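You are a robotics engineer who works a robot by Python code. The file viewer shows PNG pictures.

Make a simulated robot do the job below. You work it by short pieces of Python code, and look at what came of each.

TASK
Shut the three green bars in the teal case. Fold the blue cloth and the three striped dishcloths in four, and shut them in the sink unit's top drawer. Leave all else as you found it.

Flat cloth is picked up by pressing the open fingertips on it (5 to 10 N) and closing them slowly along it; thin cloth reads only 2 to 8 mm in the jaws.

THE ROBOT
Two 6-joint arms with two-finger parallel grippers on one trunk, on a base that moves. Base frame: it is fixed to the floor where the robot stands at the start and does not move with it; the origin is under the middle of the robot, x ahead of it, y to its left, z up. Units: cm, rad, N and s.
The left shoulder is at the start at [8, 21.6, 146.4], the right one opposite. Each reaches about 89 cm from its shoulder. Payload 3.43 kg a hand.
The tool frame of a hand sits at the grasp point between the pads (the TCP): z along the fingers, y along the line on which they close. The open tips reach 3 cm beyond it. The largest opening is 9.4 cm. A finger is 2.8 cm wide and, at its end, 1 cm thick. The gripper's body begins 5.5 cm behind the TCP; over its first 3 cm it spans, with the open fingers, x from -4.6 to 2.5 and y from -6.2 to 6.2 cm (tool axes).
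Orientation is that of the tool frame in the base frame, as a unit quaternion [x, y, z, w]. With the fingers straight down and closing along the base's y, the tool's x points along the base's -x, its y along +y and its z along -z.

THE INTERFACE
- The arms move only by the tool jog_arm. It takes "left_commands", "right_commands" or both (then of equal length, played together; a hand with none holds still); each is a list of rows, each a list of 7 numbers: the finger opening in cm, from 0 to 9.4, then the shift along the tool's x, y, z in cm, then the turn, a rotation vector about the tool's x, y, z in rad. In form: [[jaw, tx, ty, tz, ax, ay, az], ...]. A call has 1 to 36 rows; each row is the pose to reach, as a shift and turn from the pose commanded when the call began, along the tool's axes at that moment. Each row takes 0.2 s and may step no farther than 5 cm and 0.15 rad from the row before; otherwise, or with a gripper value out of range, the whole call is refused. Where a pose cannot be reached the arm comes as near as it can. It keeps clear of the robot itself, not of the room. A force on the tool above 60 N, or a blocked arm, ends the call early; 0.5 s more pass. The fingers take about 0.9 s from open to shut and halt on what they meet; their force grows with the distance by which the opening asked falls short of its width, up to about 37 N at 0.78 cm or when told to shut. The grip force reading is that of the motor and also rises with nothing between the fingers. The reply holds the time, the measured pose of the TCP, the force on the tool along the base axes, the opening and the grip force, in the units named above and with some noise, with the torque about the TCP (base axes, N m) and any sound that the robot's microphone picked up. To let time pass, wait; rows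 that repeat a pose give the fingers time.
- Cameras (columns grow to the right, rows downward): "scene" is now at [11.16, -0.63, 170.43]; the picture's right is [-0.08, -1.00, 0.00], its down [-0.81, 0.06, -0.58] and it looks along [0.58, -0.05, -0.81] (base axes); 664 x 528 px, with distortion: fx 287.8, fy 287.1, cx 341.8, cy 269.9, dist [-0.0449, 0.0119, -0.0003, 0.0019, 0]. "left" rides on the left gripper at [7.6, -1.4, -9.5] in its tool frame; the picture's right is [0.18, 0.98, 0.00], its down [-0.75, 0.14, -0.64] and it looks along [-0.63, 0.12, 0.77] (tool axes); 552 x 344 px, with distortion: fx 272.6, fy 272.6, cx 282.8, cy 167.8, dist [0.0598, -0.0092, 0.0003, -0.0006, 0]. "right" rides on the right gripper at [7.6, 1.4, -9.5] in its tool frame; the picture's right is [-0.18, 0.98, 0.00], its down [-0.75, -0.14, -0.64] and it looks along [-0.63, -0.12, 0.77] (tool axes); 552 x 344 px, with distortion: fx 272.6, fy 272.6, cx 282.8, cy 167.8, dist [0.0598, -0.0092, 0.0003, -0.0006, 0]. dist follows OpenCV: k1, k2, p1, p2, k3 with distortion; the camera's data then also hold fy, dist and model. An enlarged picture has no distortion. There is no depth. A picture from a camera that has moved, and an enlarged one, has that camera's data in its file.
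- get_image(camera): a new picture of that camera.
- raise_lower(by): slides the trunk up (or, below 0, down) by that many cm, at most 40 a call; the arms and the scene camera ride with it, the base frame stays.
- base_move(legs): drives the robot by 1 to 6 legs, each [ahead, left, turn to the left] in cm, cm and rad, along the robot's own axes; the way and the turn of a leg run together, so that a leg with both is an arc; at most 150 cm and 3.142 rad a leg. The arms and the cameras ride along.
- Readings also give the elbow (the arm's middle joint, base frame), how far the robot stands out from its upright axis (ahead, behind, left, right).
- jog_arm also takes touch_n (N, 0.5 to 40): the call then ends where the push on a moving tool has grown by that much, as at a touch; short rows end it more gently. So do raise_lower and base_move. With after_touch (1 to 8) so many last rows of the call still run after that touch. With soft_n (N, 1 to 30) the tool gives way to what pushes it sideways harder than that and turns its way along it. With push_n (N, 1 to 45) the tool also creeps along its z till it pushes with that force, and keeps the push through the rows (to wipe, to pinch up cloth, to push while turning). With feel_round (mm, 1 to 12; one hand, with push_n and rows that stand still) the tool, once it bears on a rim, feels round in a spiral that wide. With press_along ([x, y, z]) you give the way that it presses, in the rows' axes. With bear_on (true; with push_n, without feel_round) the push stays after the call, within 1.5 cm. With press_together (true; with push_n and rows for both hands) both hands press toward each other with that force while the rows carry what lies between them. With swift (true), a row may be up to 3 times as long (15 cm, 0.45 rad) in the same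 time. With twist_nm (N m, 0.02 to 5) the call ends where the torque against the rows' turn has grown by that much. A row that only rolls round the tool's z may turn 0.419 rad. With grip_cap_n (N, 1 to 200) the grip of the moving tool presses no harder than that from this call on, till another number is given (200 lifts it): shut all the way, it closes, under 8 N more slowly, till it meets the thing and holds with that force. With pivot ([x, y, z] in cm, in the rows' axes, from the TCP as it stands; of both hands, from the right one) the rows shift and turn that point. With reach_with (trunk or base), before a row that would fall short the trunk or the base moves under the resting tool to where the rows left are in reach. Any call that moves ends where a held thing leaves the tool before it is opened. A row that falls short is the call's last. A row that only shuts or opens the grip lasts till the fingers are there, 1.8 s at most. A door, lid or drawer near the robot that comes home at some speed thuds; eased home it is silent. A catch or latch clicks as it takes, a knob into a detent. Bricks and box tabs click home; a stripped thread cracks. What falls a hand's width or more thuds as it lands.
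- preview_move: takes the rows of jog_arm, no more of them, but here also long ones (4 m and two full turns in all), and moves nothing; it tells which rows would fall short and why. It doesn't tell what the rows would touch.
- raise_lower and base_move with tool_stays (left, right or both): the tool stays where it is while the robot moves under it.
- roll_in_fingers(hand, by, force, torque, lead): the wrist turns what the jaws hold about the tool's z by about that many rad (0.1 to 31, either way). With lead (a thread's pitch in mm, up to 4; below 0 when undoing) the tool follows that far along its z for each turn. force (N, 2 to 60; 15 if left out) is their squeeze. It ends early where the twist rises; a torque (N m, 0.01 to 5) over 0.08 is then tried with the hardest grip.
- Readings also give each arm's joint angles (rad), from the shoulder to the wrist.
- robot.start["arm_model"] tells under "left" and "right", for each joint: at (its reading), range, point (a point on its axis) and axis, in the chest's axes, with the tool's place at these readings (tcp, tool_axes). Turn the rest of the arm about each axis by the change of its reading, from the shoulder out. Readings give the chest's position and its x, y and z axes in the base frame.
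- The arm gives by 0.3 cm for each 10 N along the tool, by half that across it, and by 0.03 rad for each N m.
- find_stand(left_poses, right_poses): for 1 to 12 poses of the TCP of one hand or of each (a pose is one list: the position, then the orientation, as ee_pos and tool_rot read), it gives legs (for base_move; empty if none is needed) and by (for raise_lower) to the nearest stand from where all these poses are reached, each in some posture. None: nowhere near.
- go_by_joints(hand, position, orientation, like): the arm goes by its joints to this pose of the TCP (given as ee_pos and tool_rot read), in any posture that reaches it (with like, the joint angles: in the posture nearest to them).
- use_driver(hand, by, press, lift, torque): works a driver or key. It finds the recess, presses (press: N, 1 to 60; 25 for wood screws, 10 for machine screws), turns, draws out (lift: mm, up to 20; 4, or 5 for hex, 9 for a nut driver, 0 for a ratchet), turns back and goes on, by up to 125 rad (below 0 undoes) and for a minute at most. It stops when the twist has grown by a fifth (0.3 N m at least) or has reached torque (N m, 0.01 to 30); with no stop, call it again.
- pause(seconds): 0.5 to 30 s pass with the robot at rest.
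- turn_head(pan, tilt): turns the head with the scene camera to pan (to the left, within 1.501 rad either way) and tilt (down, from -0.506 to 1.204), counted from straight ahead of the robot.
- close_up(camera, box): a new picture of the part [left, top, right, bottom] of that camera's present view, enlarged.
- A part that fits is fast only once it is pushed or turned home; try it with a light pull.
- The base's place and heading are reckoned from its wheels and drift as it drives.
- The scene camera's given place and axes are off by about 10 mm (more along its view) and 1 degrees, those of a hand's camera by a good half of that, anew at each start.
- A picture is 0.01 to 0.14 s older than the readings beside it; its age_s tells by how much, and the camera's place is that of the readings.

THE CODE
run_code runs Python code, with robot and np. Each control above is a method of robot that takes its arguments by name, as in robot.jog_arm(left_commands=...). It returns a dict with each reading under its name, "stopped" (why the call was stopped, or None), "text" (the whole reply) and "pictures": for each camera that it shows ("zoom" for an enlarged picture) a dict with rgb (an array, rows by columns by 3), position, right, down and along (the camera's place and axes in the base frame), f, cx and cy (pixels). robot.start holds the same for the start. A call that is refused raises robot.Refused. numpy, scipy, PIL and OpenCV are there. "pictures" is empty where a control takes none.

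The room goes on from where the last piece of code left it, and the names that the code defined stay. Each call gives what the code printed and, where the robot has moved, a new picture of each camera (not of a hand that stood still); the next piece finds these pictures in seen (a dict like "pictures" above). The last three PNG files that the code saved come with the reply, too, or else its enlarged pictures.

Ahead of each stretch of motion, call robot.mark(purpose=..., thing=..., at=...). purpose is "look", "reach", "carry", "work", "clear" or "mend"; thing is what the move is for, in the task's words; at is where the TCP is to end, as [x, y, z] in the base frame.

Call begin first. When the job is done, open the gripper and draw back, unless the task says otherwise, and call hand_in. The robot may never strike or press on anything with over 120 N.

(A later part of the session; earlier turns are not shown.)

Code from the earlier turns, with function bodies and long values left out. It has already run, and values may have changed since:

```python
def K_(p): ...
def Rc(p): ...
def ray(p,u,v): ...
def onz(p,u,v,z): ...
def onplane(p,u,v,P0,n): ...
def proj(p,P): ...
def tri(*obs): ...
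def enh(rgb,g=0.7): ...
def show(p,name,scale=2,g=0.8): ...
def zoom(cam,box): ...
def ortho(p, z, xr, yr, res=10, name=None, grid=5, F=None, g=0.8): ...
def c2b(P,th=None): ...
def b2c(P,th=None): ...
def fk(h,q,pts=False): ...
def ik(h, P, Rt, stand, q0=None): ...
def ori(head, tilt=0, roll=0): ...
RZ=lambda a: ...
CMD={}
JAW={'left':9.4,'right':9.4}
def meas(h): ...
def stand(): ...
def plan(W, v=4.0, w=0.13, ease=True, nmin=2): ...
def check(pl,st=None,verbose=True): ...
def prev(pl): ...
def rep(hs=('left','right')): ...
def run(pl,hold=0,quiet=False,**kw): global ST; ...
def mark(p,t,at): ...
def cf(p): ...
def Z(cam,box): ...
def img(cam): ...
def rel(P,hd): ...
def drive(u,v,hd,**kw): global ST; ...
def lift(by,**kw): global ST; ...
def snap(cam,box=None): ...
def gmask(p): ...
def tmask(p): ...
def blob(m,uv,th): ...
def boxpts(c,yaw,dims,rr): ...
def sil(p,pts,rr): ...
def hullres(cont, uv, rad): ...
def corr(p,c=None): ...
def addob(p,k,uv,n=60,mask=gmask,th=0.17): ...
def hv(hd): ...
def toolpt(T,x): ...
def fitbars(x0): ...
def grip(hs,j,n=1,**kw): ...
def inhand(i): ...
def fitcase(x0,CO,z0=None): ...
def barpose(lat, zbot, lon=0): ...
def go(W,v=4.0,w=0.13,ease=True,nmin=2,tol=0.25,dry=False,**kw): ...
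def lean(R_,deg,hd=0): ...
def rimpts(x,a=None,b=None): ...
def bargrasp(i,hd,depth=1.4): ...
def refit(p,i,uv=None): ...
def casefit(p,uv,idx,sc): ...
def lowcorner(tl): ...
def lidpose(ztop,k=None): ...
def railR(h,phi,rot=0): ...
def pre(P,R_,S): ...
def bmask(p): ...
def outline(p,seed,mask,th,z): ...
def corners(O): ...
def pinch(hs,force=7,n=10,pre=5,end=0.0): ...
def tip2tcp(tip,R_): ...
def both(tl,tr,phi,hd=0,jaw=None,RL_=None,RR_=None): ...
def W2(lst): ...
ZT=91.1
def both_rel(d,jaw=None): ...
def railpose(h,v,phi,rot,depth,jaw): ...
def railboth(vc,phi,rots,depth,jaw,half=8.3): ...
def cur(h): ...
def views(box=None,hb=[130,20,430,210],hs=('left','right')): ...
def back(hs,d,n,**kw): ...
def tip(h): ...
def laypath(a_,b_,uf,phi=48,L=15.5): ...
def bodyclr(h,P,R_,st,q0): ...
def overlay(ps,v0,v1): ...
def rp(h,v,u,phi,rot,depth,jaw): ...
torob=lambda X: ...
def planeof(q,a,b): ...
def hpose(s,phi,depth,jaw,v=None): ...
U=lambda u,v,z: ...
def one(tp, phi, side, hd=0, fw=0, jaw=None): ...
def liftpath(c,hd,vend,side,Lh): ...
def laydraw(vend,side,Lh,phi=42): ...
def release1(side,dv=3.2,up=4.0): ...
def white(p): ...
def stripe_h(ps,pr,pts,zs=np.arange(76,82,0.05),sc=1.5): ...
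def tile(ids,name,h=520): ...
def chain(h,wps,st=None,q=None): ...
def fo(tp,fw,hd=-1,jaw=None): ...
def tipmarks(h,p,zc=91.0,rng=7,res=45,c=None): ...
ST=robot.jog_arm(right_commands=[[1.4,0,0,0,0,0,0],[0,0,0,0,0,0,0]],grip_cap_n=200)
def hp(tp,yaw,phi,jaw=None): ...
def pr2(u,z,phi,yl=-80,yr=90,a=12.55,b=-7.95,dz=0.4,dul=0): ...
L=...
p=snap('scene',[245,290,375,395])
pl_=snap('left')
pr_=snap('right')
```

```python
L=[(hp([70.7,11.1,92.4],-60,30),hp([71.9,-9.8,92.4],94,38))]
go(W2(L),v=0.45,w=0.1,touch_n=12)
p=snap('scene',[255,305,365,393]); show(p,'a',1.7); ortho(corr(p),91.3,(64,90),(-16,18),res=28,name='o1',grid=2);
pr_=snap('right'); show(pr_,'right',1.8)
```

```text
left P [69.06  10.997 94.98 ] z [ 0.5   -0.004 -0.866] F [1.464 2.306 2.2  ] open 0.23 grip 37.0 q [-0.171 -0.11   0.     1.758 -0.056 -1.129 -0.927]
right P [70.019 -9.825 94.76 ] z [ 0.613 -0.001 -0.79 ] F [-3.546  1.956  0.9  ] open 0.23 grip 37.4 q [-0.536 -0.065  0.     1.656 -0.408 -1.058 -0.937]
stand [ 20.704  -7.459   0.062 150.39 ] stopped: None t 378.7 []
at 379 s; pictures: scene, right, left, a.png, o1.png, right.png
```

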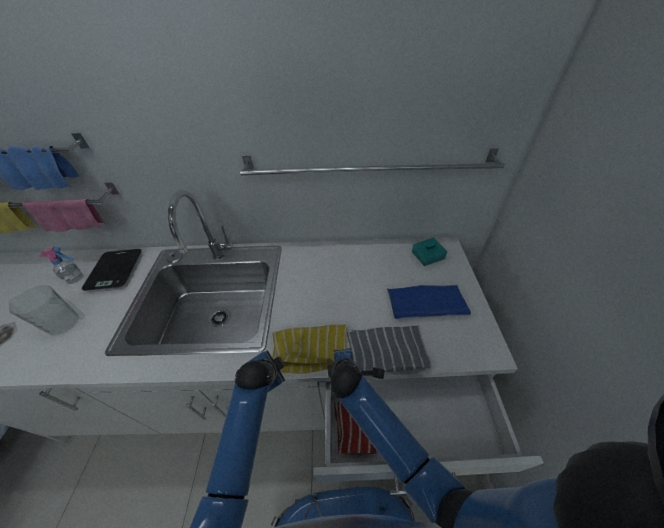

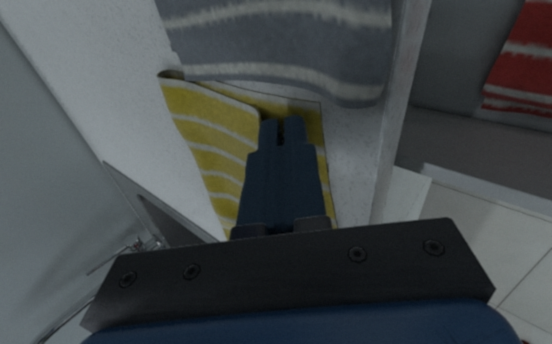

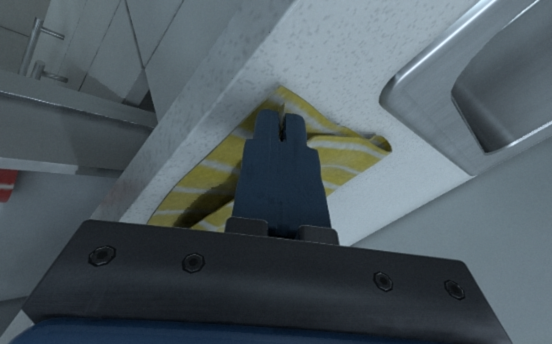

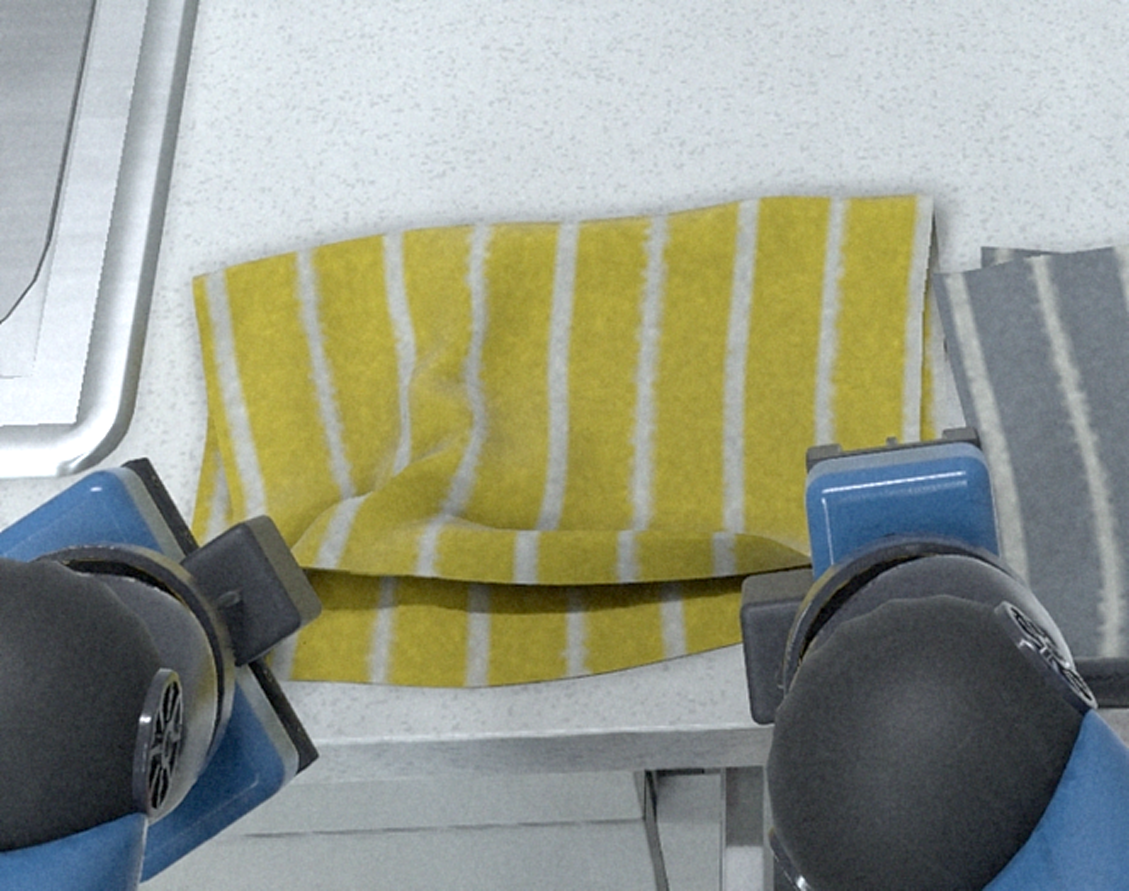

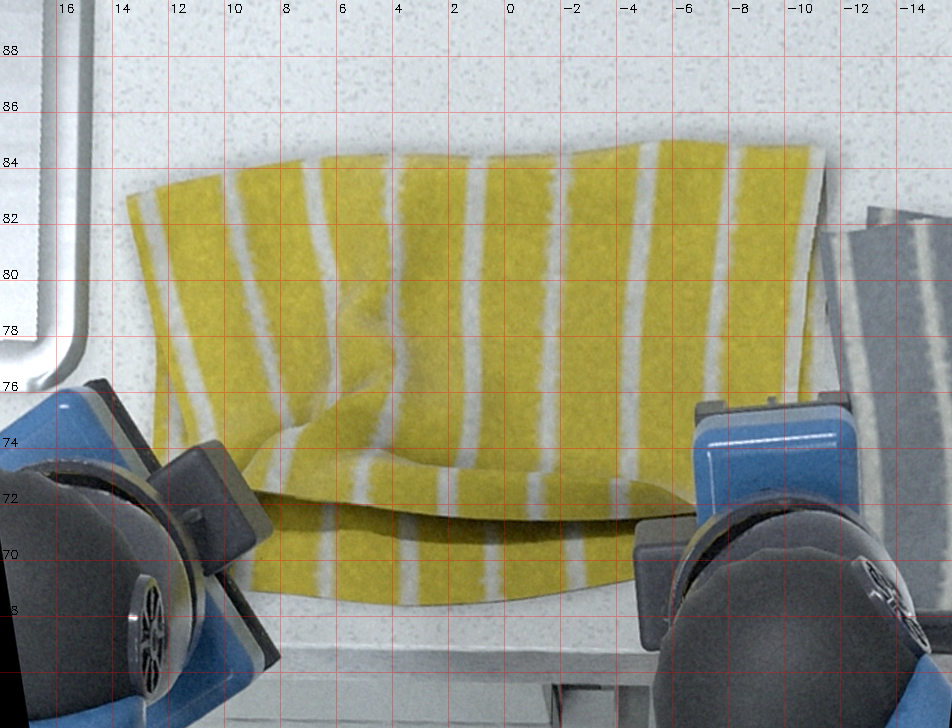

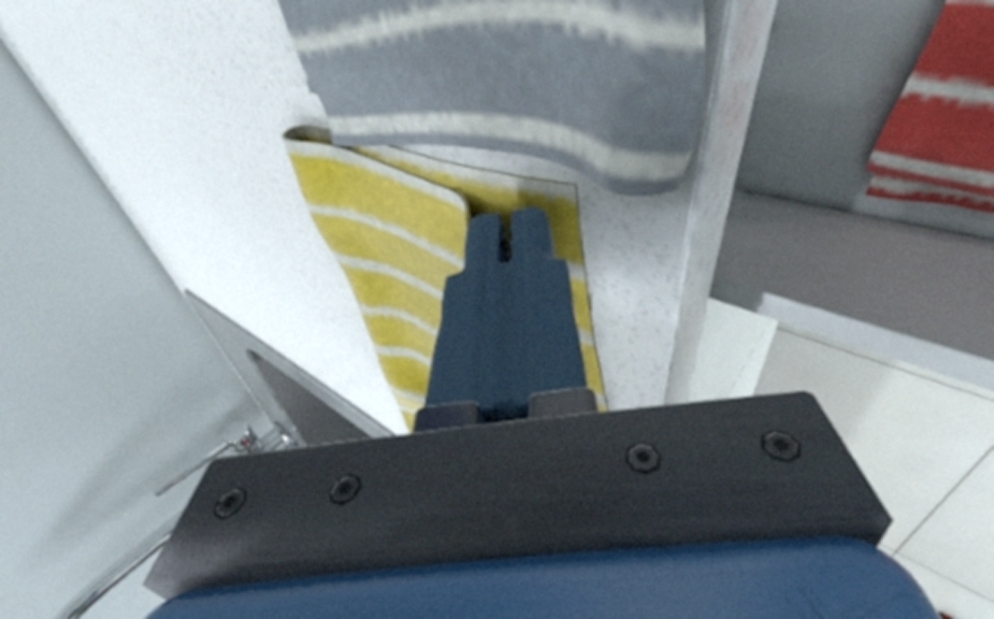

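```python
Pl,Rl=cur('left'); Pr,Rr=cur('right')
mark('clear','yellow striped dishcloth',Pr+[-3,0,4])
go({'left':[(Pl+[0,0,0.4],None,2.4)],'right':[(Pr+[0,0,0.5],None,2.4)]},nmin=3,ease=False,quiet=True)
W={'left':[(Pl+[-2.6,1.2,1.6],None,2.8),(Pl+[-4,3,6],None,3.0),([63.5,19.5,108],lean(ori(-50,0),20,0),3.0),([63.5,20,110],lean(ori(-45,0),20,0),3.0)],
   'right':[(Pr+[-2.8,0,1.7],None,2.8),(Pr+[-3.2,0,5.5],lean(ori(88,0),32,0),3.5),([72,-5,102],lean(ori(45,0),14,0),6.5),([76.8,0.8,100],ori(2,0),9.2)]}
go(W,v=2.6,w=0.12,dry=True)
mark('reach','yellow striped dishcloth',[76.8,0.8,94.3])
go(W,v=2.6,w=0.12)
p=snap('scene',[255,305,365,393]); show(p,'a',1.7)
pr_=snap('right'); show(pr_,'right',1.8); ortho(corr(pr_),91.3,(66,90),(-16,18),res=28,name='o1',grid=2);
```

```text
left n 19 err 0.00 row 10 wrist min -1.84 max -1.14 elbow 1.79..2.24 q end [ 0.123 -0.06   0.     2.243  0.065 -1.84  -0.942]
right n 19 err 0.00 row 0 wrist min -1.68 max -1.08 elbow 1.04..1.90 q end [-0.498  0.592  0.     1.036  0.    -1.627  0.524]
left rows 19 ik err 0.00 max dq 0.09 q end [ 0.123 -0.06   0.     2.243  0.065 -1.84  -0.942] elbow [ 28.862  14.83  114.011] arm low over counter None cam low 101.9
right rows 19 ik err 0.00 max dq 0.13 q end [-0.498  0.592  0.     1.036  0.    -1.627  0.524] elbow [ 49.754 -16.138 122.393] arm low over counter 120.5 cam low 103.2
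every row is in reach
left P [ 63.377  19.984 109.96 ] z [ 0.341 -0.002 -0.94 ] F [ 2.429 -1.988  1.1  ] open 2.92 grip 0.0 q [ 0.124 -0.063  0.     2.246  0.068 -1.841 -0.939]
right P [76.784  0.799 99.96 ] z [-0.    -0.008 -1.   ] F [-2.57   0.391  1.6  ] open 9.13 grip 0.0 q [-0.499  0.595  0.     1.03  -0.005 -1.628  0.527]
stand [ 20.692  -7.468   0.062 150.39 ] stopped: None t 383.9 []
at 384 s; pictures: scene, right, left, a.png, right.png, o1.png
```

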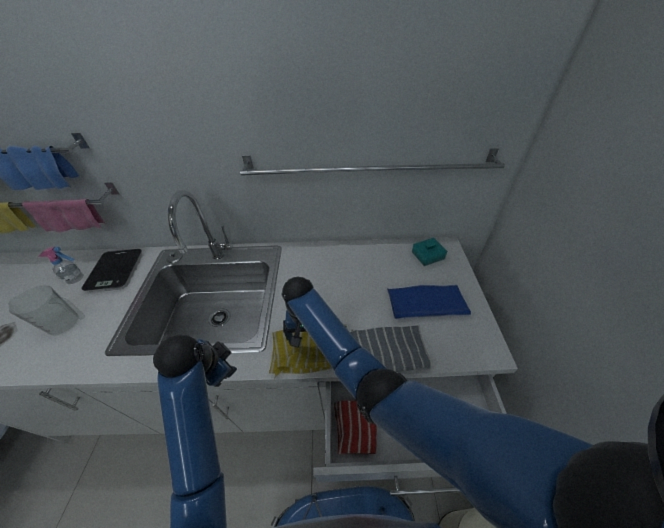

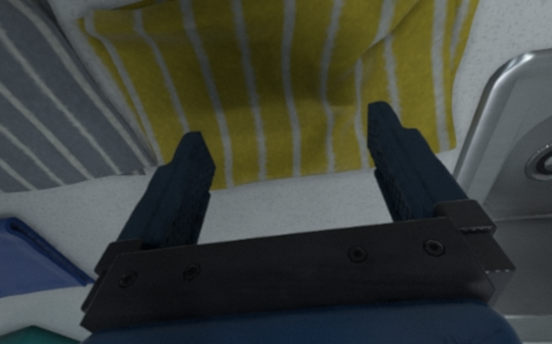

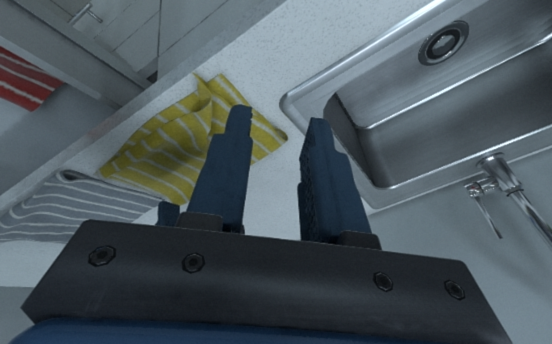

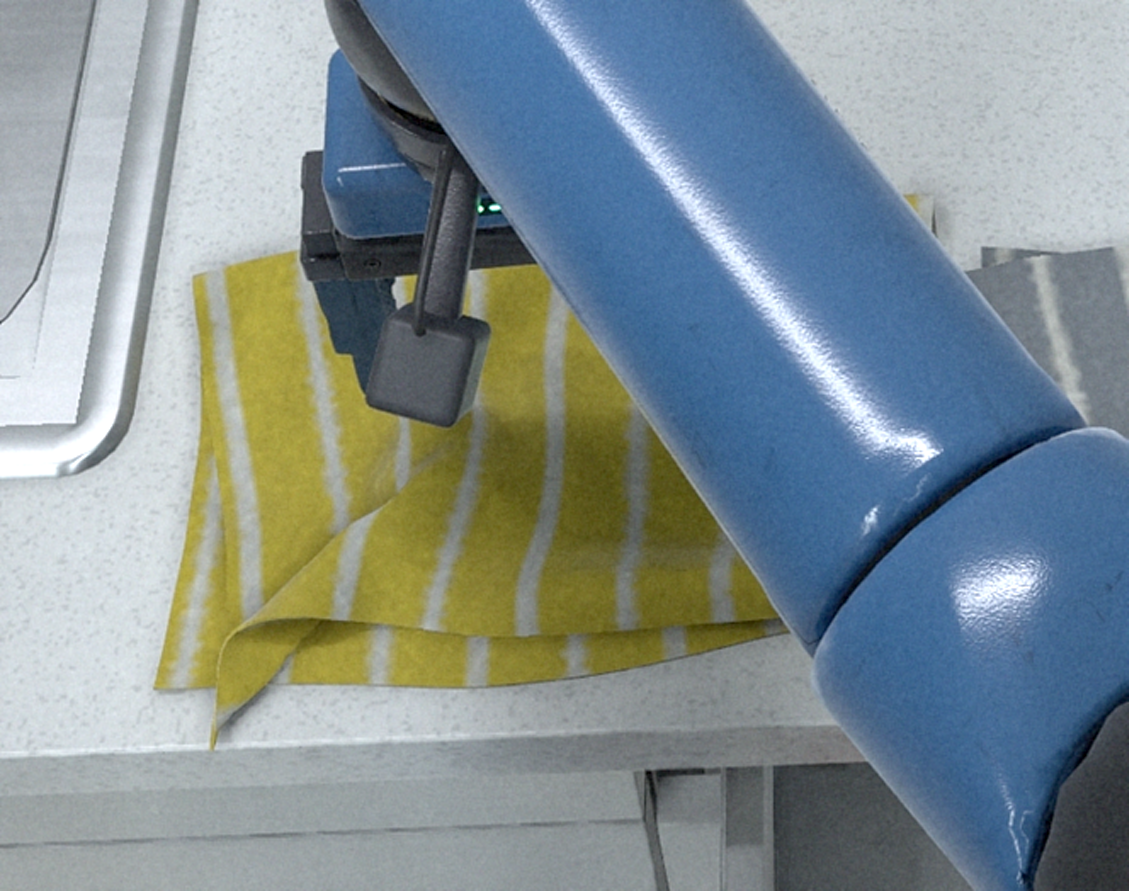

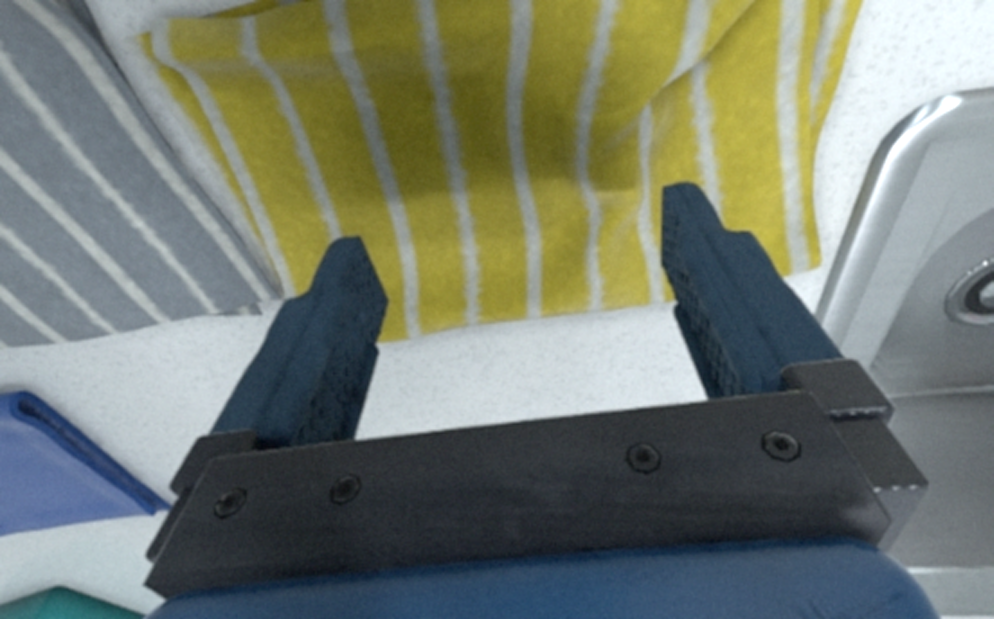

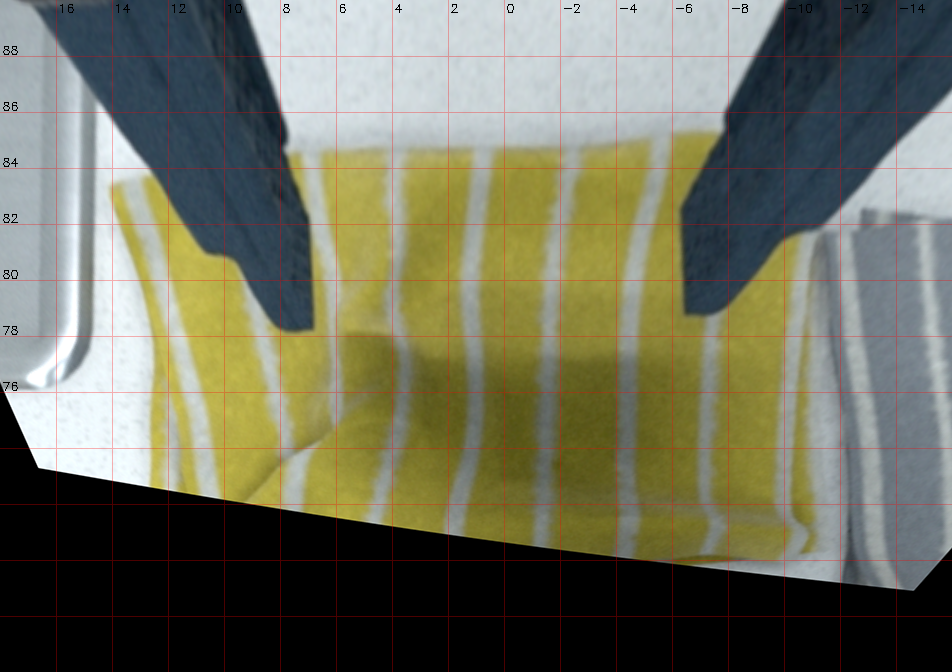

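```python
def fullgrip(h='right'):
    global ST
    if ST[h+'_finger_force']<25:
        ST=robot.jog_arm(**{h+'_commands':[[1.4,0,0,0,0,0,0],[0,0,0,0,0,0,0]]}); JAW[h]=0.0; CMD.pop(h,None); rep([h])
go({'right':[([76.6,1.15,94.7],ori(0,0),9.2)]},v=1.6)
mark('work','yellow striped dishcloth',[76.6,1.15,94.2])
pinch(['right'],force=10,n=5,pre=4)
fullgrip()
p=snap('scene',[255,305,365,393]); show(p,'a',1.7)
pr_=snap('right'); show(pr_,'right',1.8)
pl_=snap('left',[60,30,330,230]); show(pl_,'left',1.8)
```

```text
right P [76.583  1.143 94.68 ] z [-0.004  0.    -1.   ] F [-1.208 -0.625  0.   ] open 9.13 grip 0.0 q [-0.504  0.628  0.     0.803  0.002 -1.435  0.562]
stand [ 20.723  -7.462   0.062 150.39 ] stopped: None t 385.1 []
right P [76.616  1.158 94.21 ] z [-0.003 -0.008 -1.   ] F [-2.985 -1.67  10.6  ] open 0.69 grip 35.6 q [-0.506  0.646  0.     0.754 -0.005 -1.407  0.571]
stand [ 20.581  -7.532   0.061 150.39 ] stopped: None t 390.1 []
at 390 s; pictures: scene, right, a.png, right.png, left.png
```

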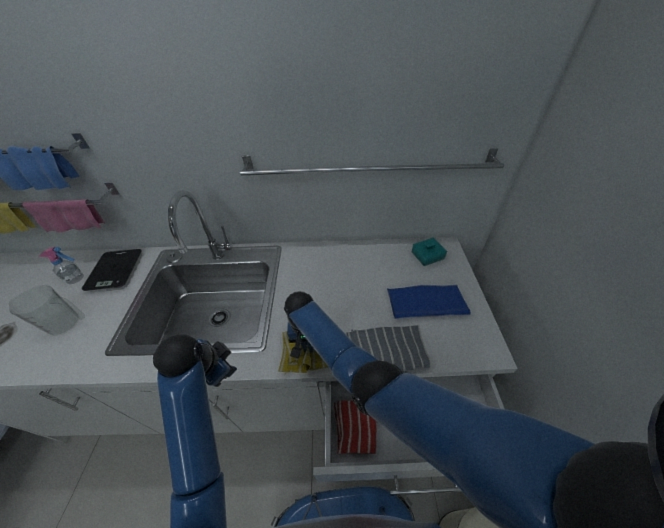

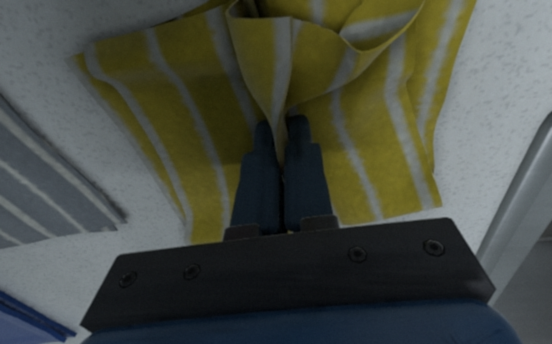

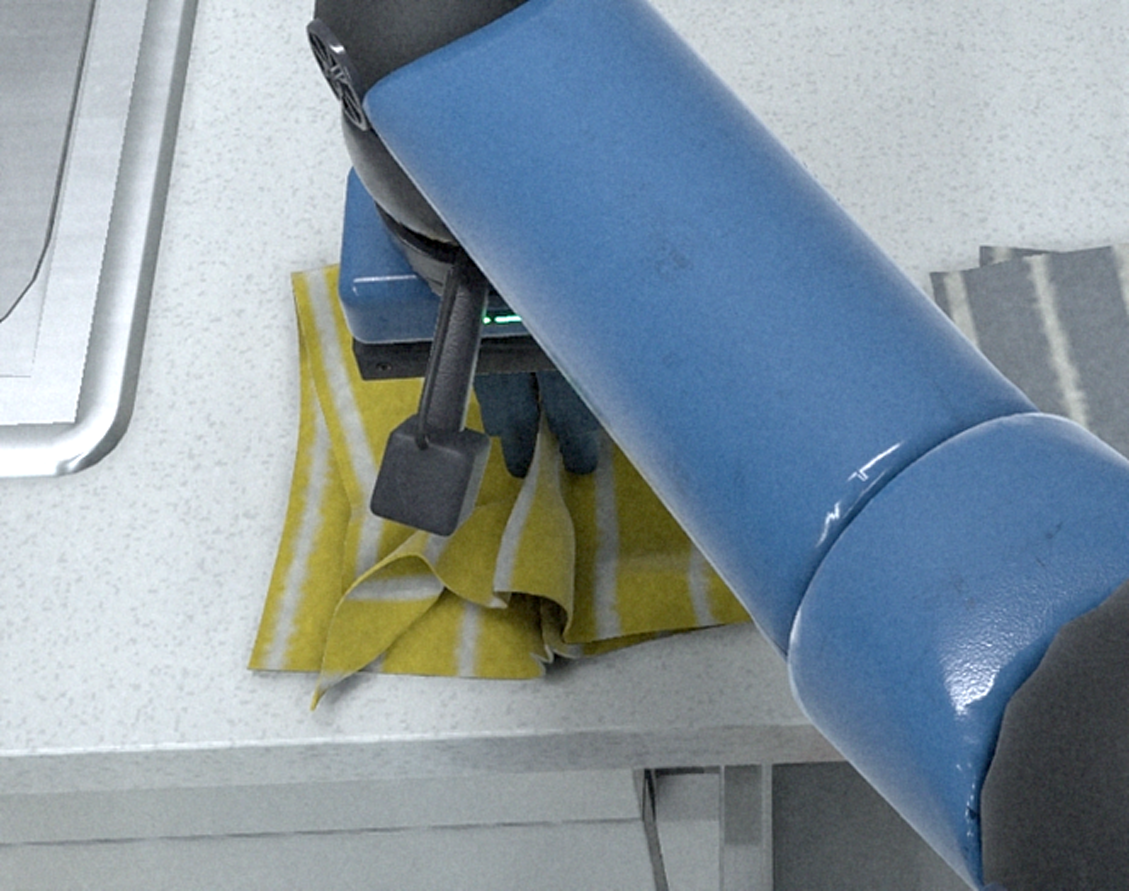

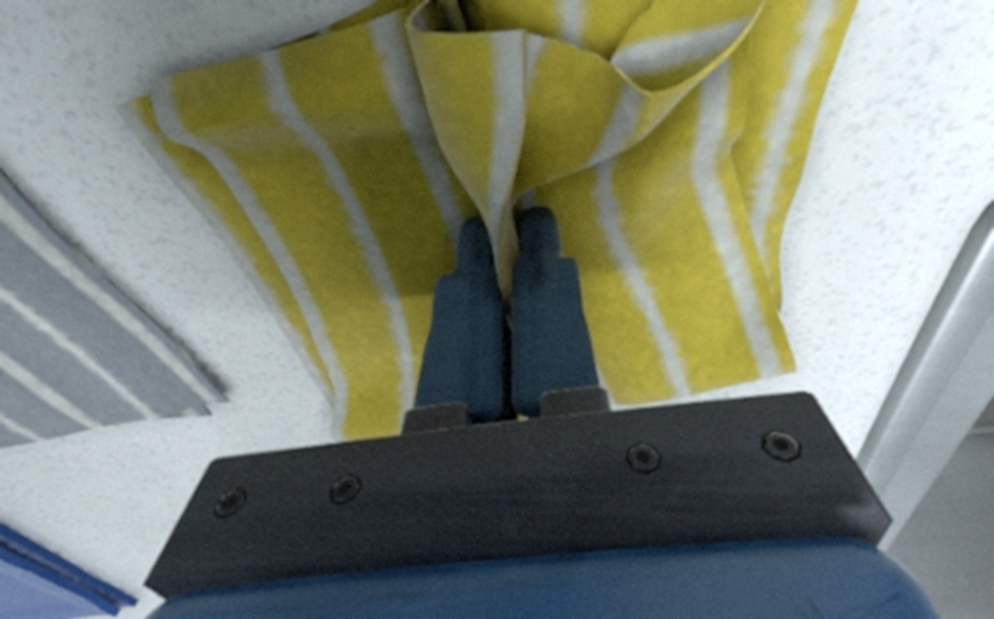

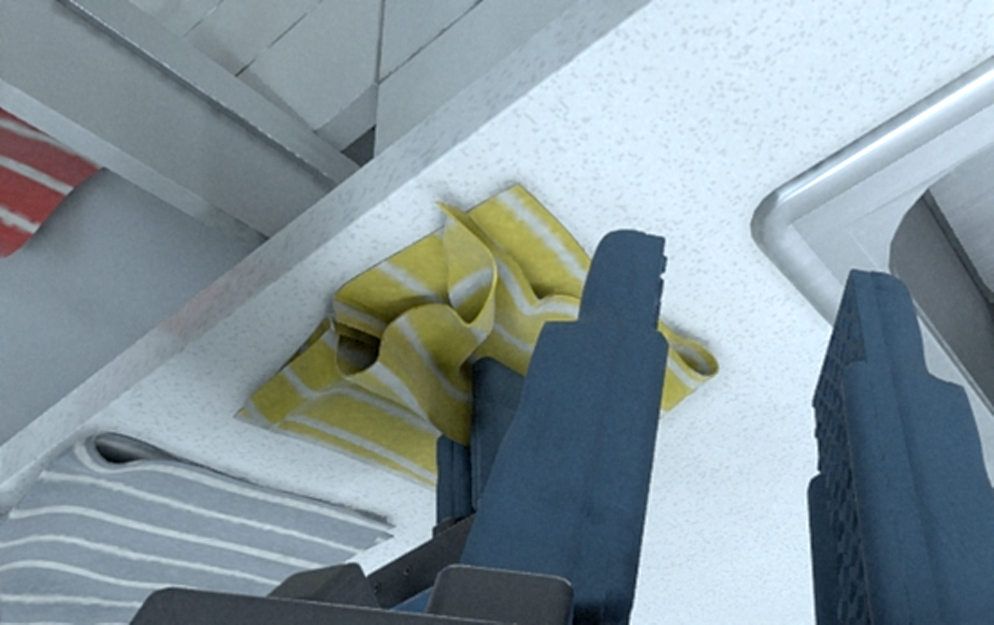

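```python
CMD.clear()
mark('work','yellow striped dishcloth',[75.5,0,ZT+15])
go({'right':[one([76.55,1.1,ZT+6.5],0,-1,0),one([75,0,ZT+11.8],0,-1,0)]},v=1.9)
p=snap('scene',[255,285,365,385]); show(p,'a',1.7)
pr_=snap('right'); show(pr_,'right',1.8)
pl_=snap('left',[0,60,330,300]); show(pl_,'left',1.8)
```

```text
right P [ 74.98  -0.09 105.49] z [-0.002  0.002 -1.   ] F [-1.689  0.864  0.3  ] open 0.67 grip 36.0 q [-0.501  0.532  0.     1.311  0.003 -1.843  0.564]
stand [ 20.746  -7.445   0.062 150.39 ] stopped: None t 392.1 []
at 393 s; pictures: scene, right, a.png, right.png, left.png
```

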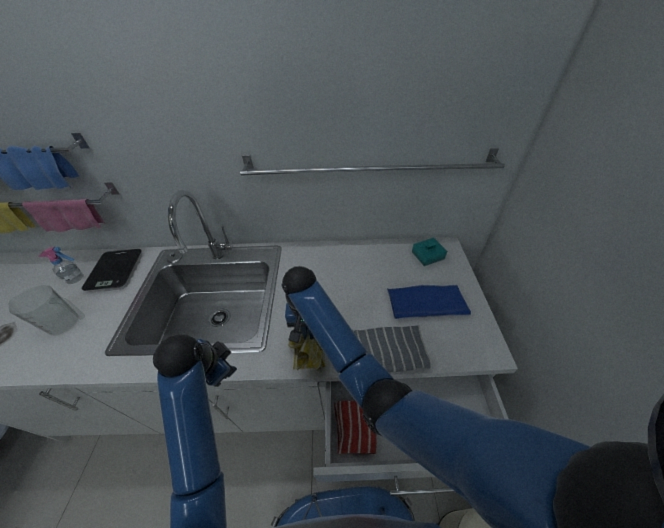

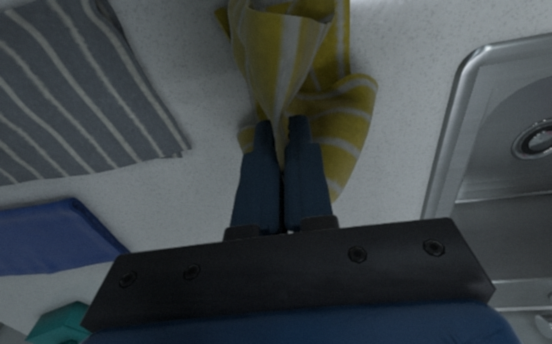

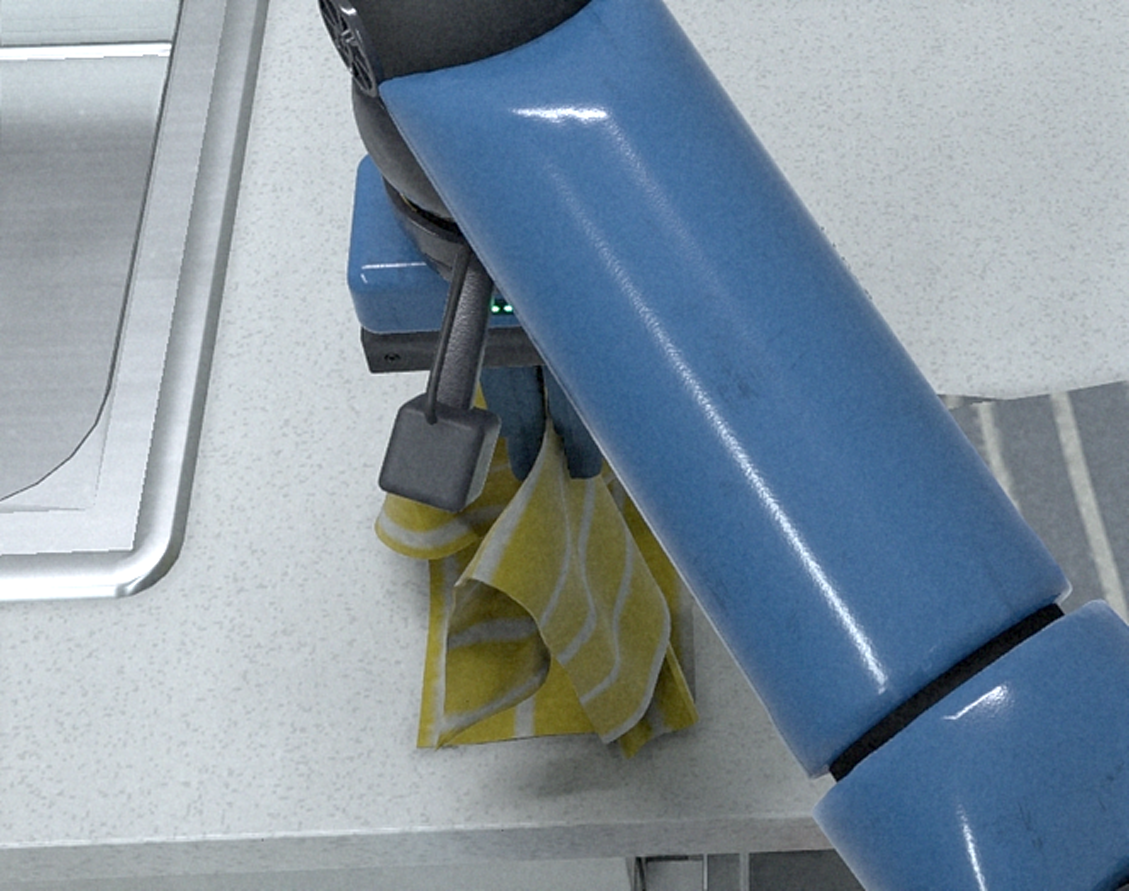

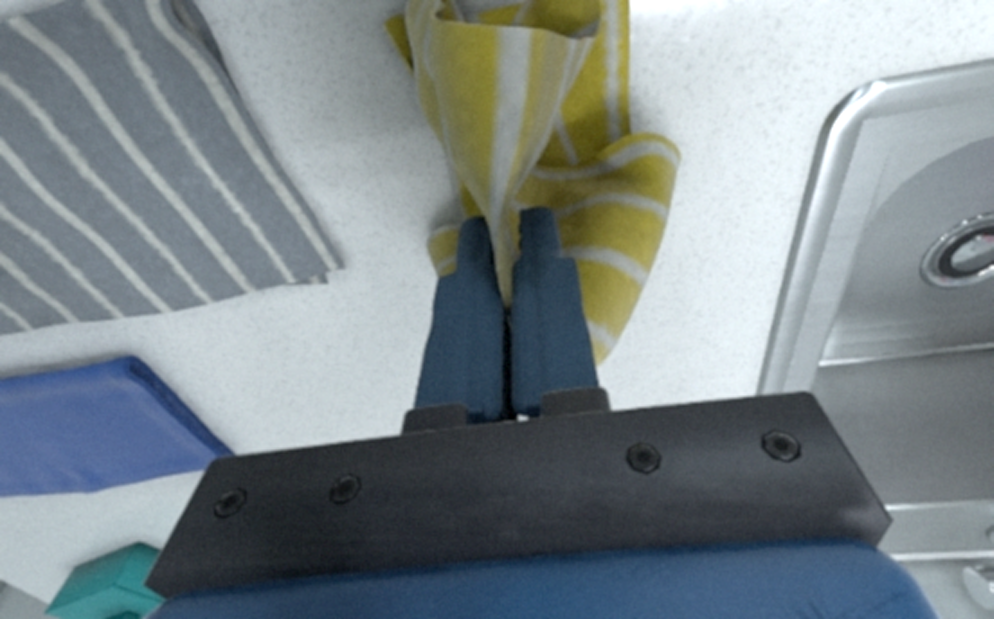

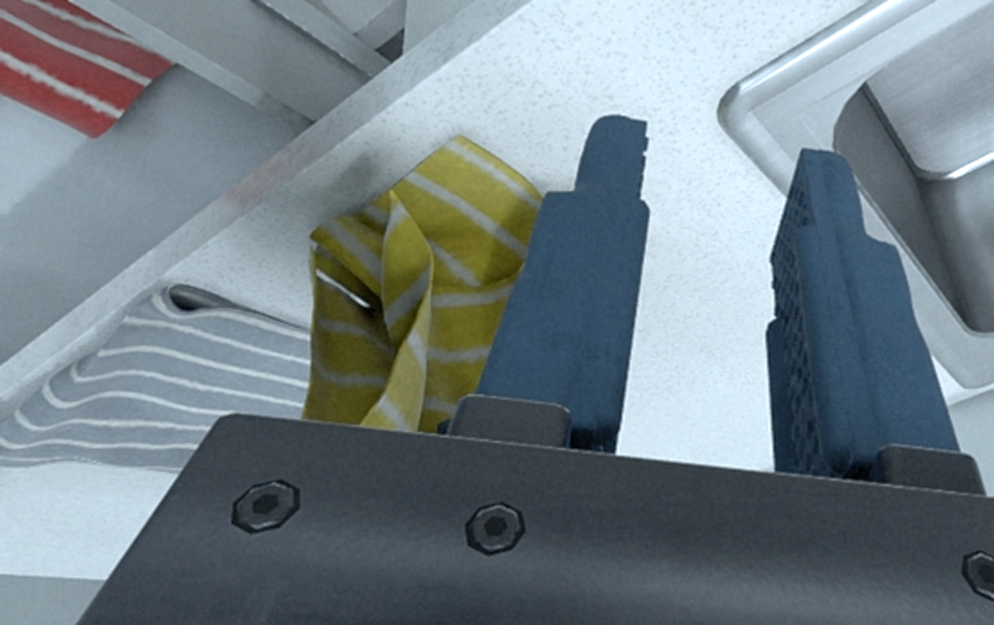

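```python
mark('mend','yellow striped dishcloth',[76.6,1.15,94.7])
go({'right':[one([76.3,0.9,ZT+6.5],0,-1,0),one([76.6,1.15,ZT+1.0],0,-1,0)]},v=1.3)
p=snap('scene',[255,305,365,393]); show(p,'a',1.7)
pr_=snap('right'); show(pr_,'right',1.8)
pl_=snap('left',[60,30,330,230]); show(pl_,'left',1.8)
```

```text
right P [76.558  1.177 95.13 ] z [-0.002  0.002 -1.   ] F [-1.081  0.873  1.2  ] open 0.67 grip 35.9 q [-0.504  0.621  0.     0.831  0.002 -1.452  0.567]
stand [ 20.705  -7.449   0.062 150.39 ] stopped: None t 396.0 []
at 396 s; pictures: scene, right, a.png, right.png, left.png
```

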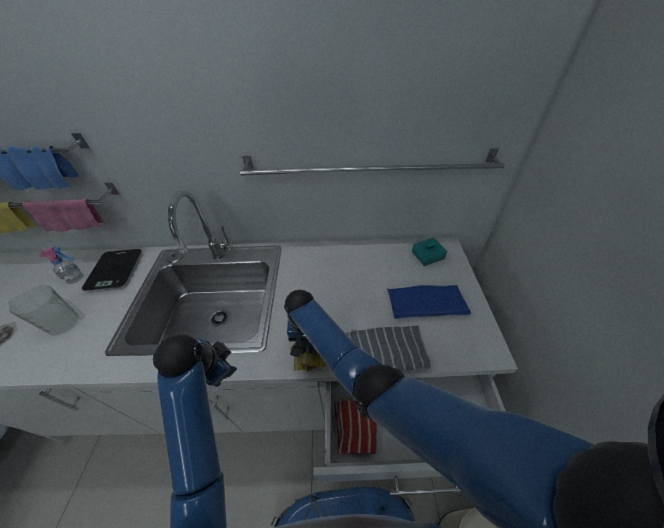

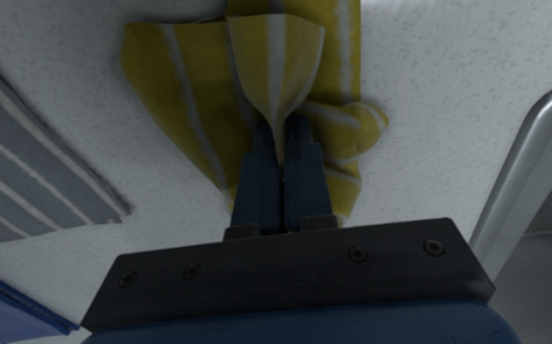

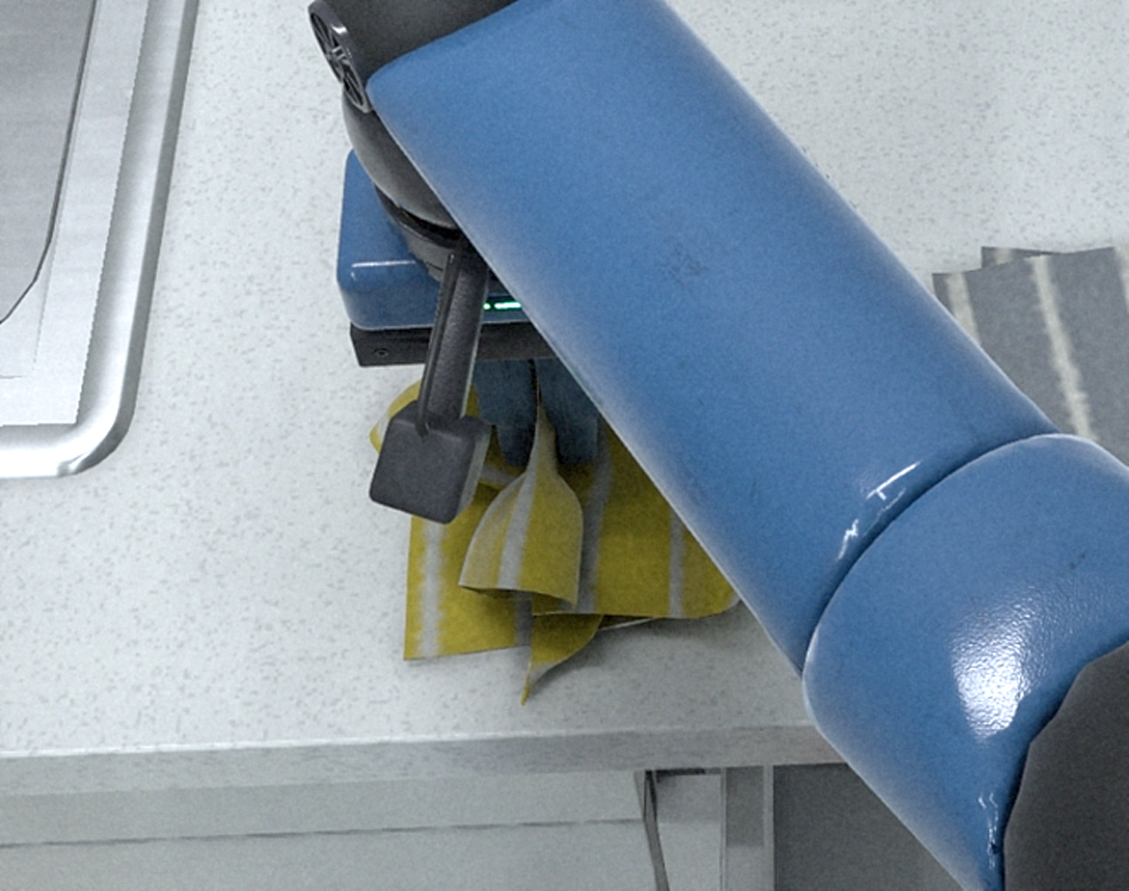

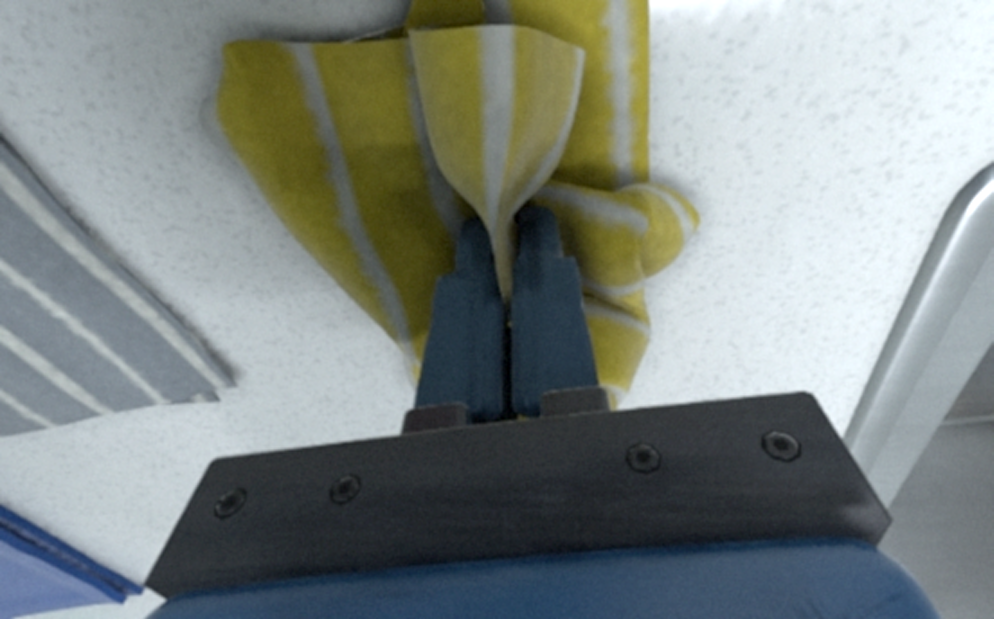

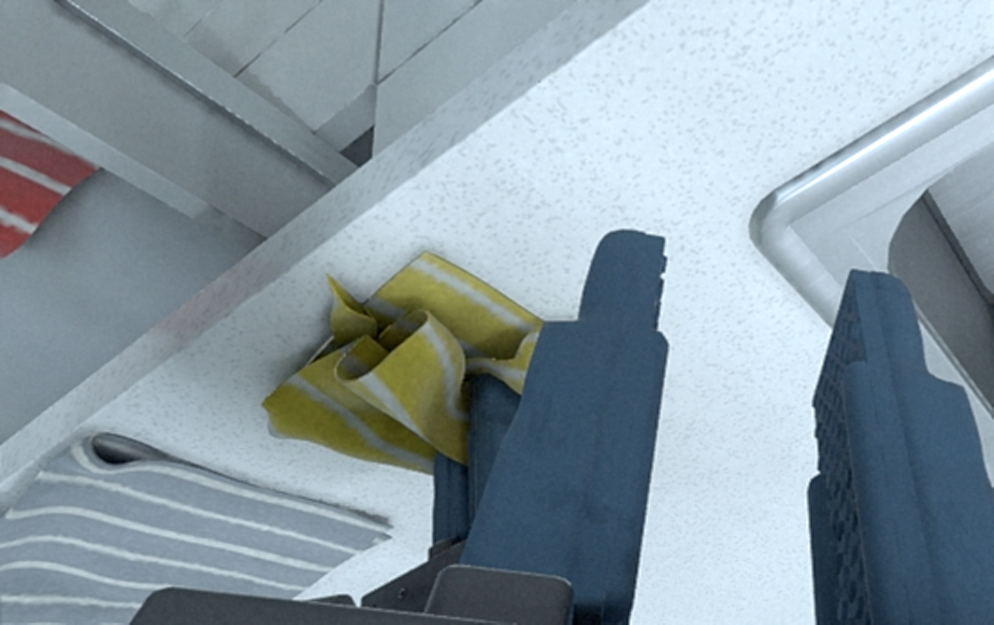

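```python
Pr,Rr=cur('right')
mark('mend','yellow striped dishcloth',[71.4,4.3,94.2])
go({'right':[(Pr+[0,0,0.3],None,4.0)]},nmin=3,ease=False,quiet=True)
W={'right':[(Pr+[0,0,6],None,4.2),([75,-9,104],lean(ori(35,0),10,60),4.2),([74,-17,105],lean(ori(70,0),20,60),4.2)],
   'left':[(None,None,3.5),([66,14,105],lean(ori(-65,0),12,0),4.4),([71.3,4.6,99],ori(-88,0),4.4)]}
go(W,v=2.6,w=0.12,dry=True)
go(W,v=2.6,w=0.12)
p=snap('scene',[265,315,345,385]); show(p,'a',1.7)
pr_=snap('right'); show(pr_,'right',1.8)
pl_=snap('left'); show(pl_,'left',1.8)
```

```text
right n 16 err 0.00 row 15 wrist min -1.77 max -1.49 elbow 0.88..1.79 q end [-0.071  0.18   0.     1.787  0.279 -1.742 -1.01 ]
left n 16 err 0.00 row 4 wrist min -1.84 max -1.78 elbow 1.51..2.25 q end [-0.284  0.27   0.     1.511  0.    -1.782 -1.313]
right rows 16 ik err 0.00 max dq 0.18 q end [-0.071  0.18   0.     1.787  0.279 -1.742 -1.01 ] elbow [ 40.056 -27.149 115.417] arm low over counter 116.6 cam low 105.6
left rows 16 ik err 0.00 max dq 0.10 q end [-0.284  0.27   0.     1.511  0.    -1.782 -1.313] elbow [ 40.252  11.628 116.47 ] arm low over counter 118.9 cam low 108.5
every row is in reach
right P [ 73.971 -17.021 104.94 ] z [ 0.175  0.299 -0.938] F [-3.009  3.492  0.7  ] open 4.26 grip 0.0 q [-0.07   0.176  0.     1.791  0.281 -1.737 -1.016]
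left P [71.203  4.541 98.97 ] z [ 0.002  0.004 -1.   ] F [0.501 0.632 1.9  ] open 4.21 grip 0.0 q [-0.288  0.267  0.     1.517 -0.003 -1.782 -1.311]
stand [ 20.713  -7.461   0.062 150.39 ] stopped: None t 405.4 []
at 405 s; pictures: scene, right, left, a.png, right.png, left.png
```

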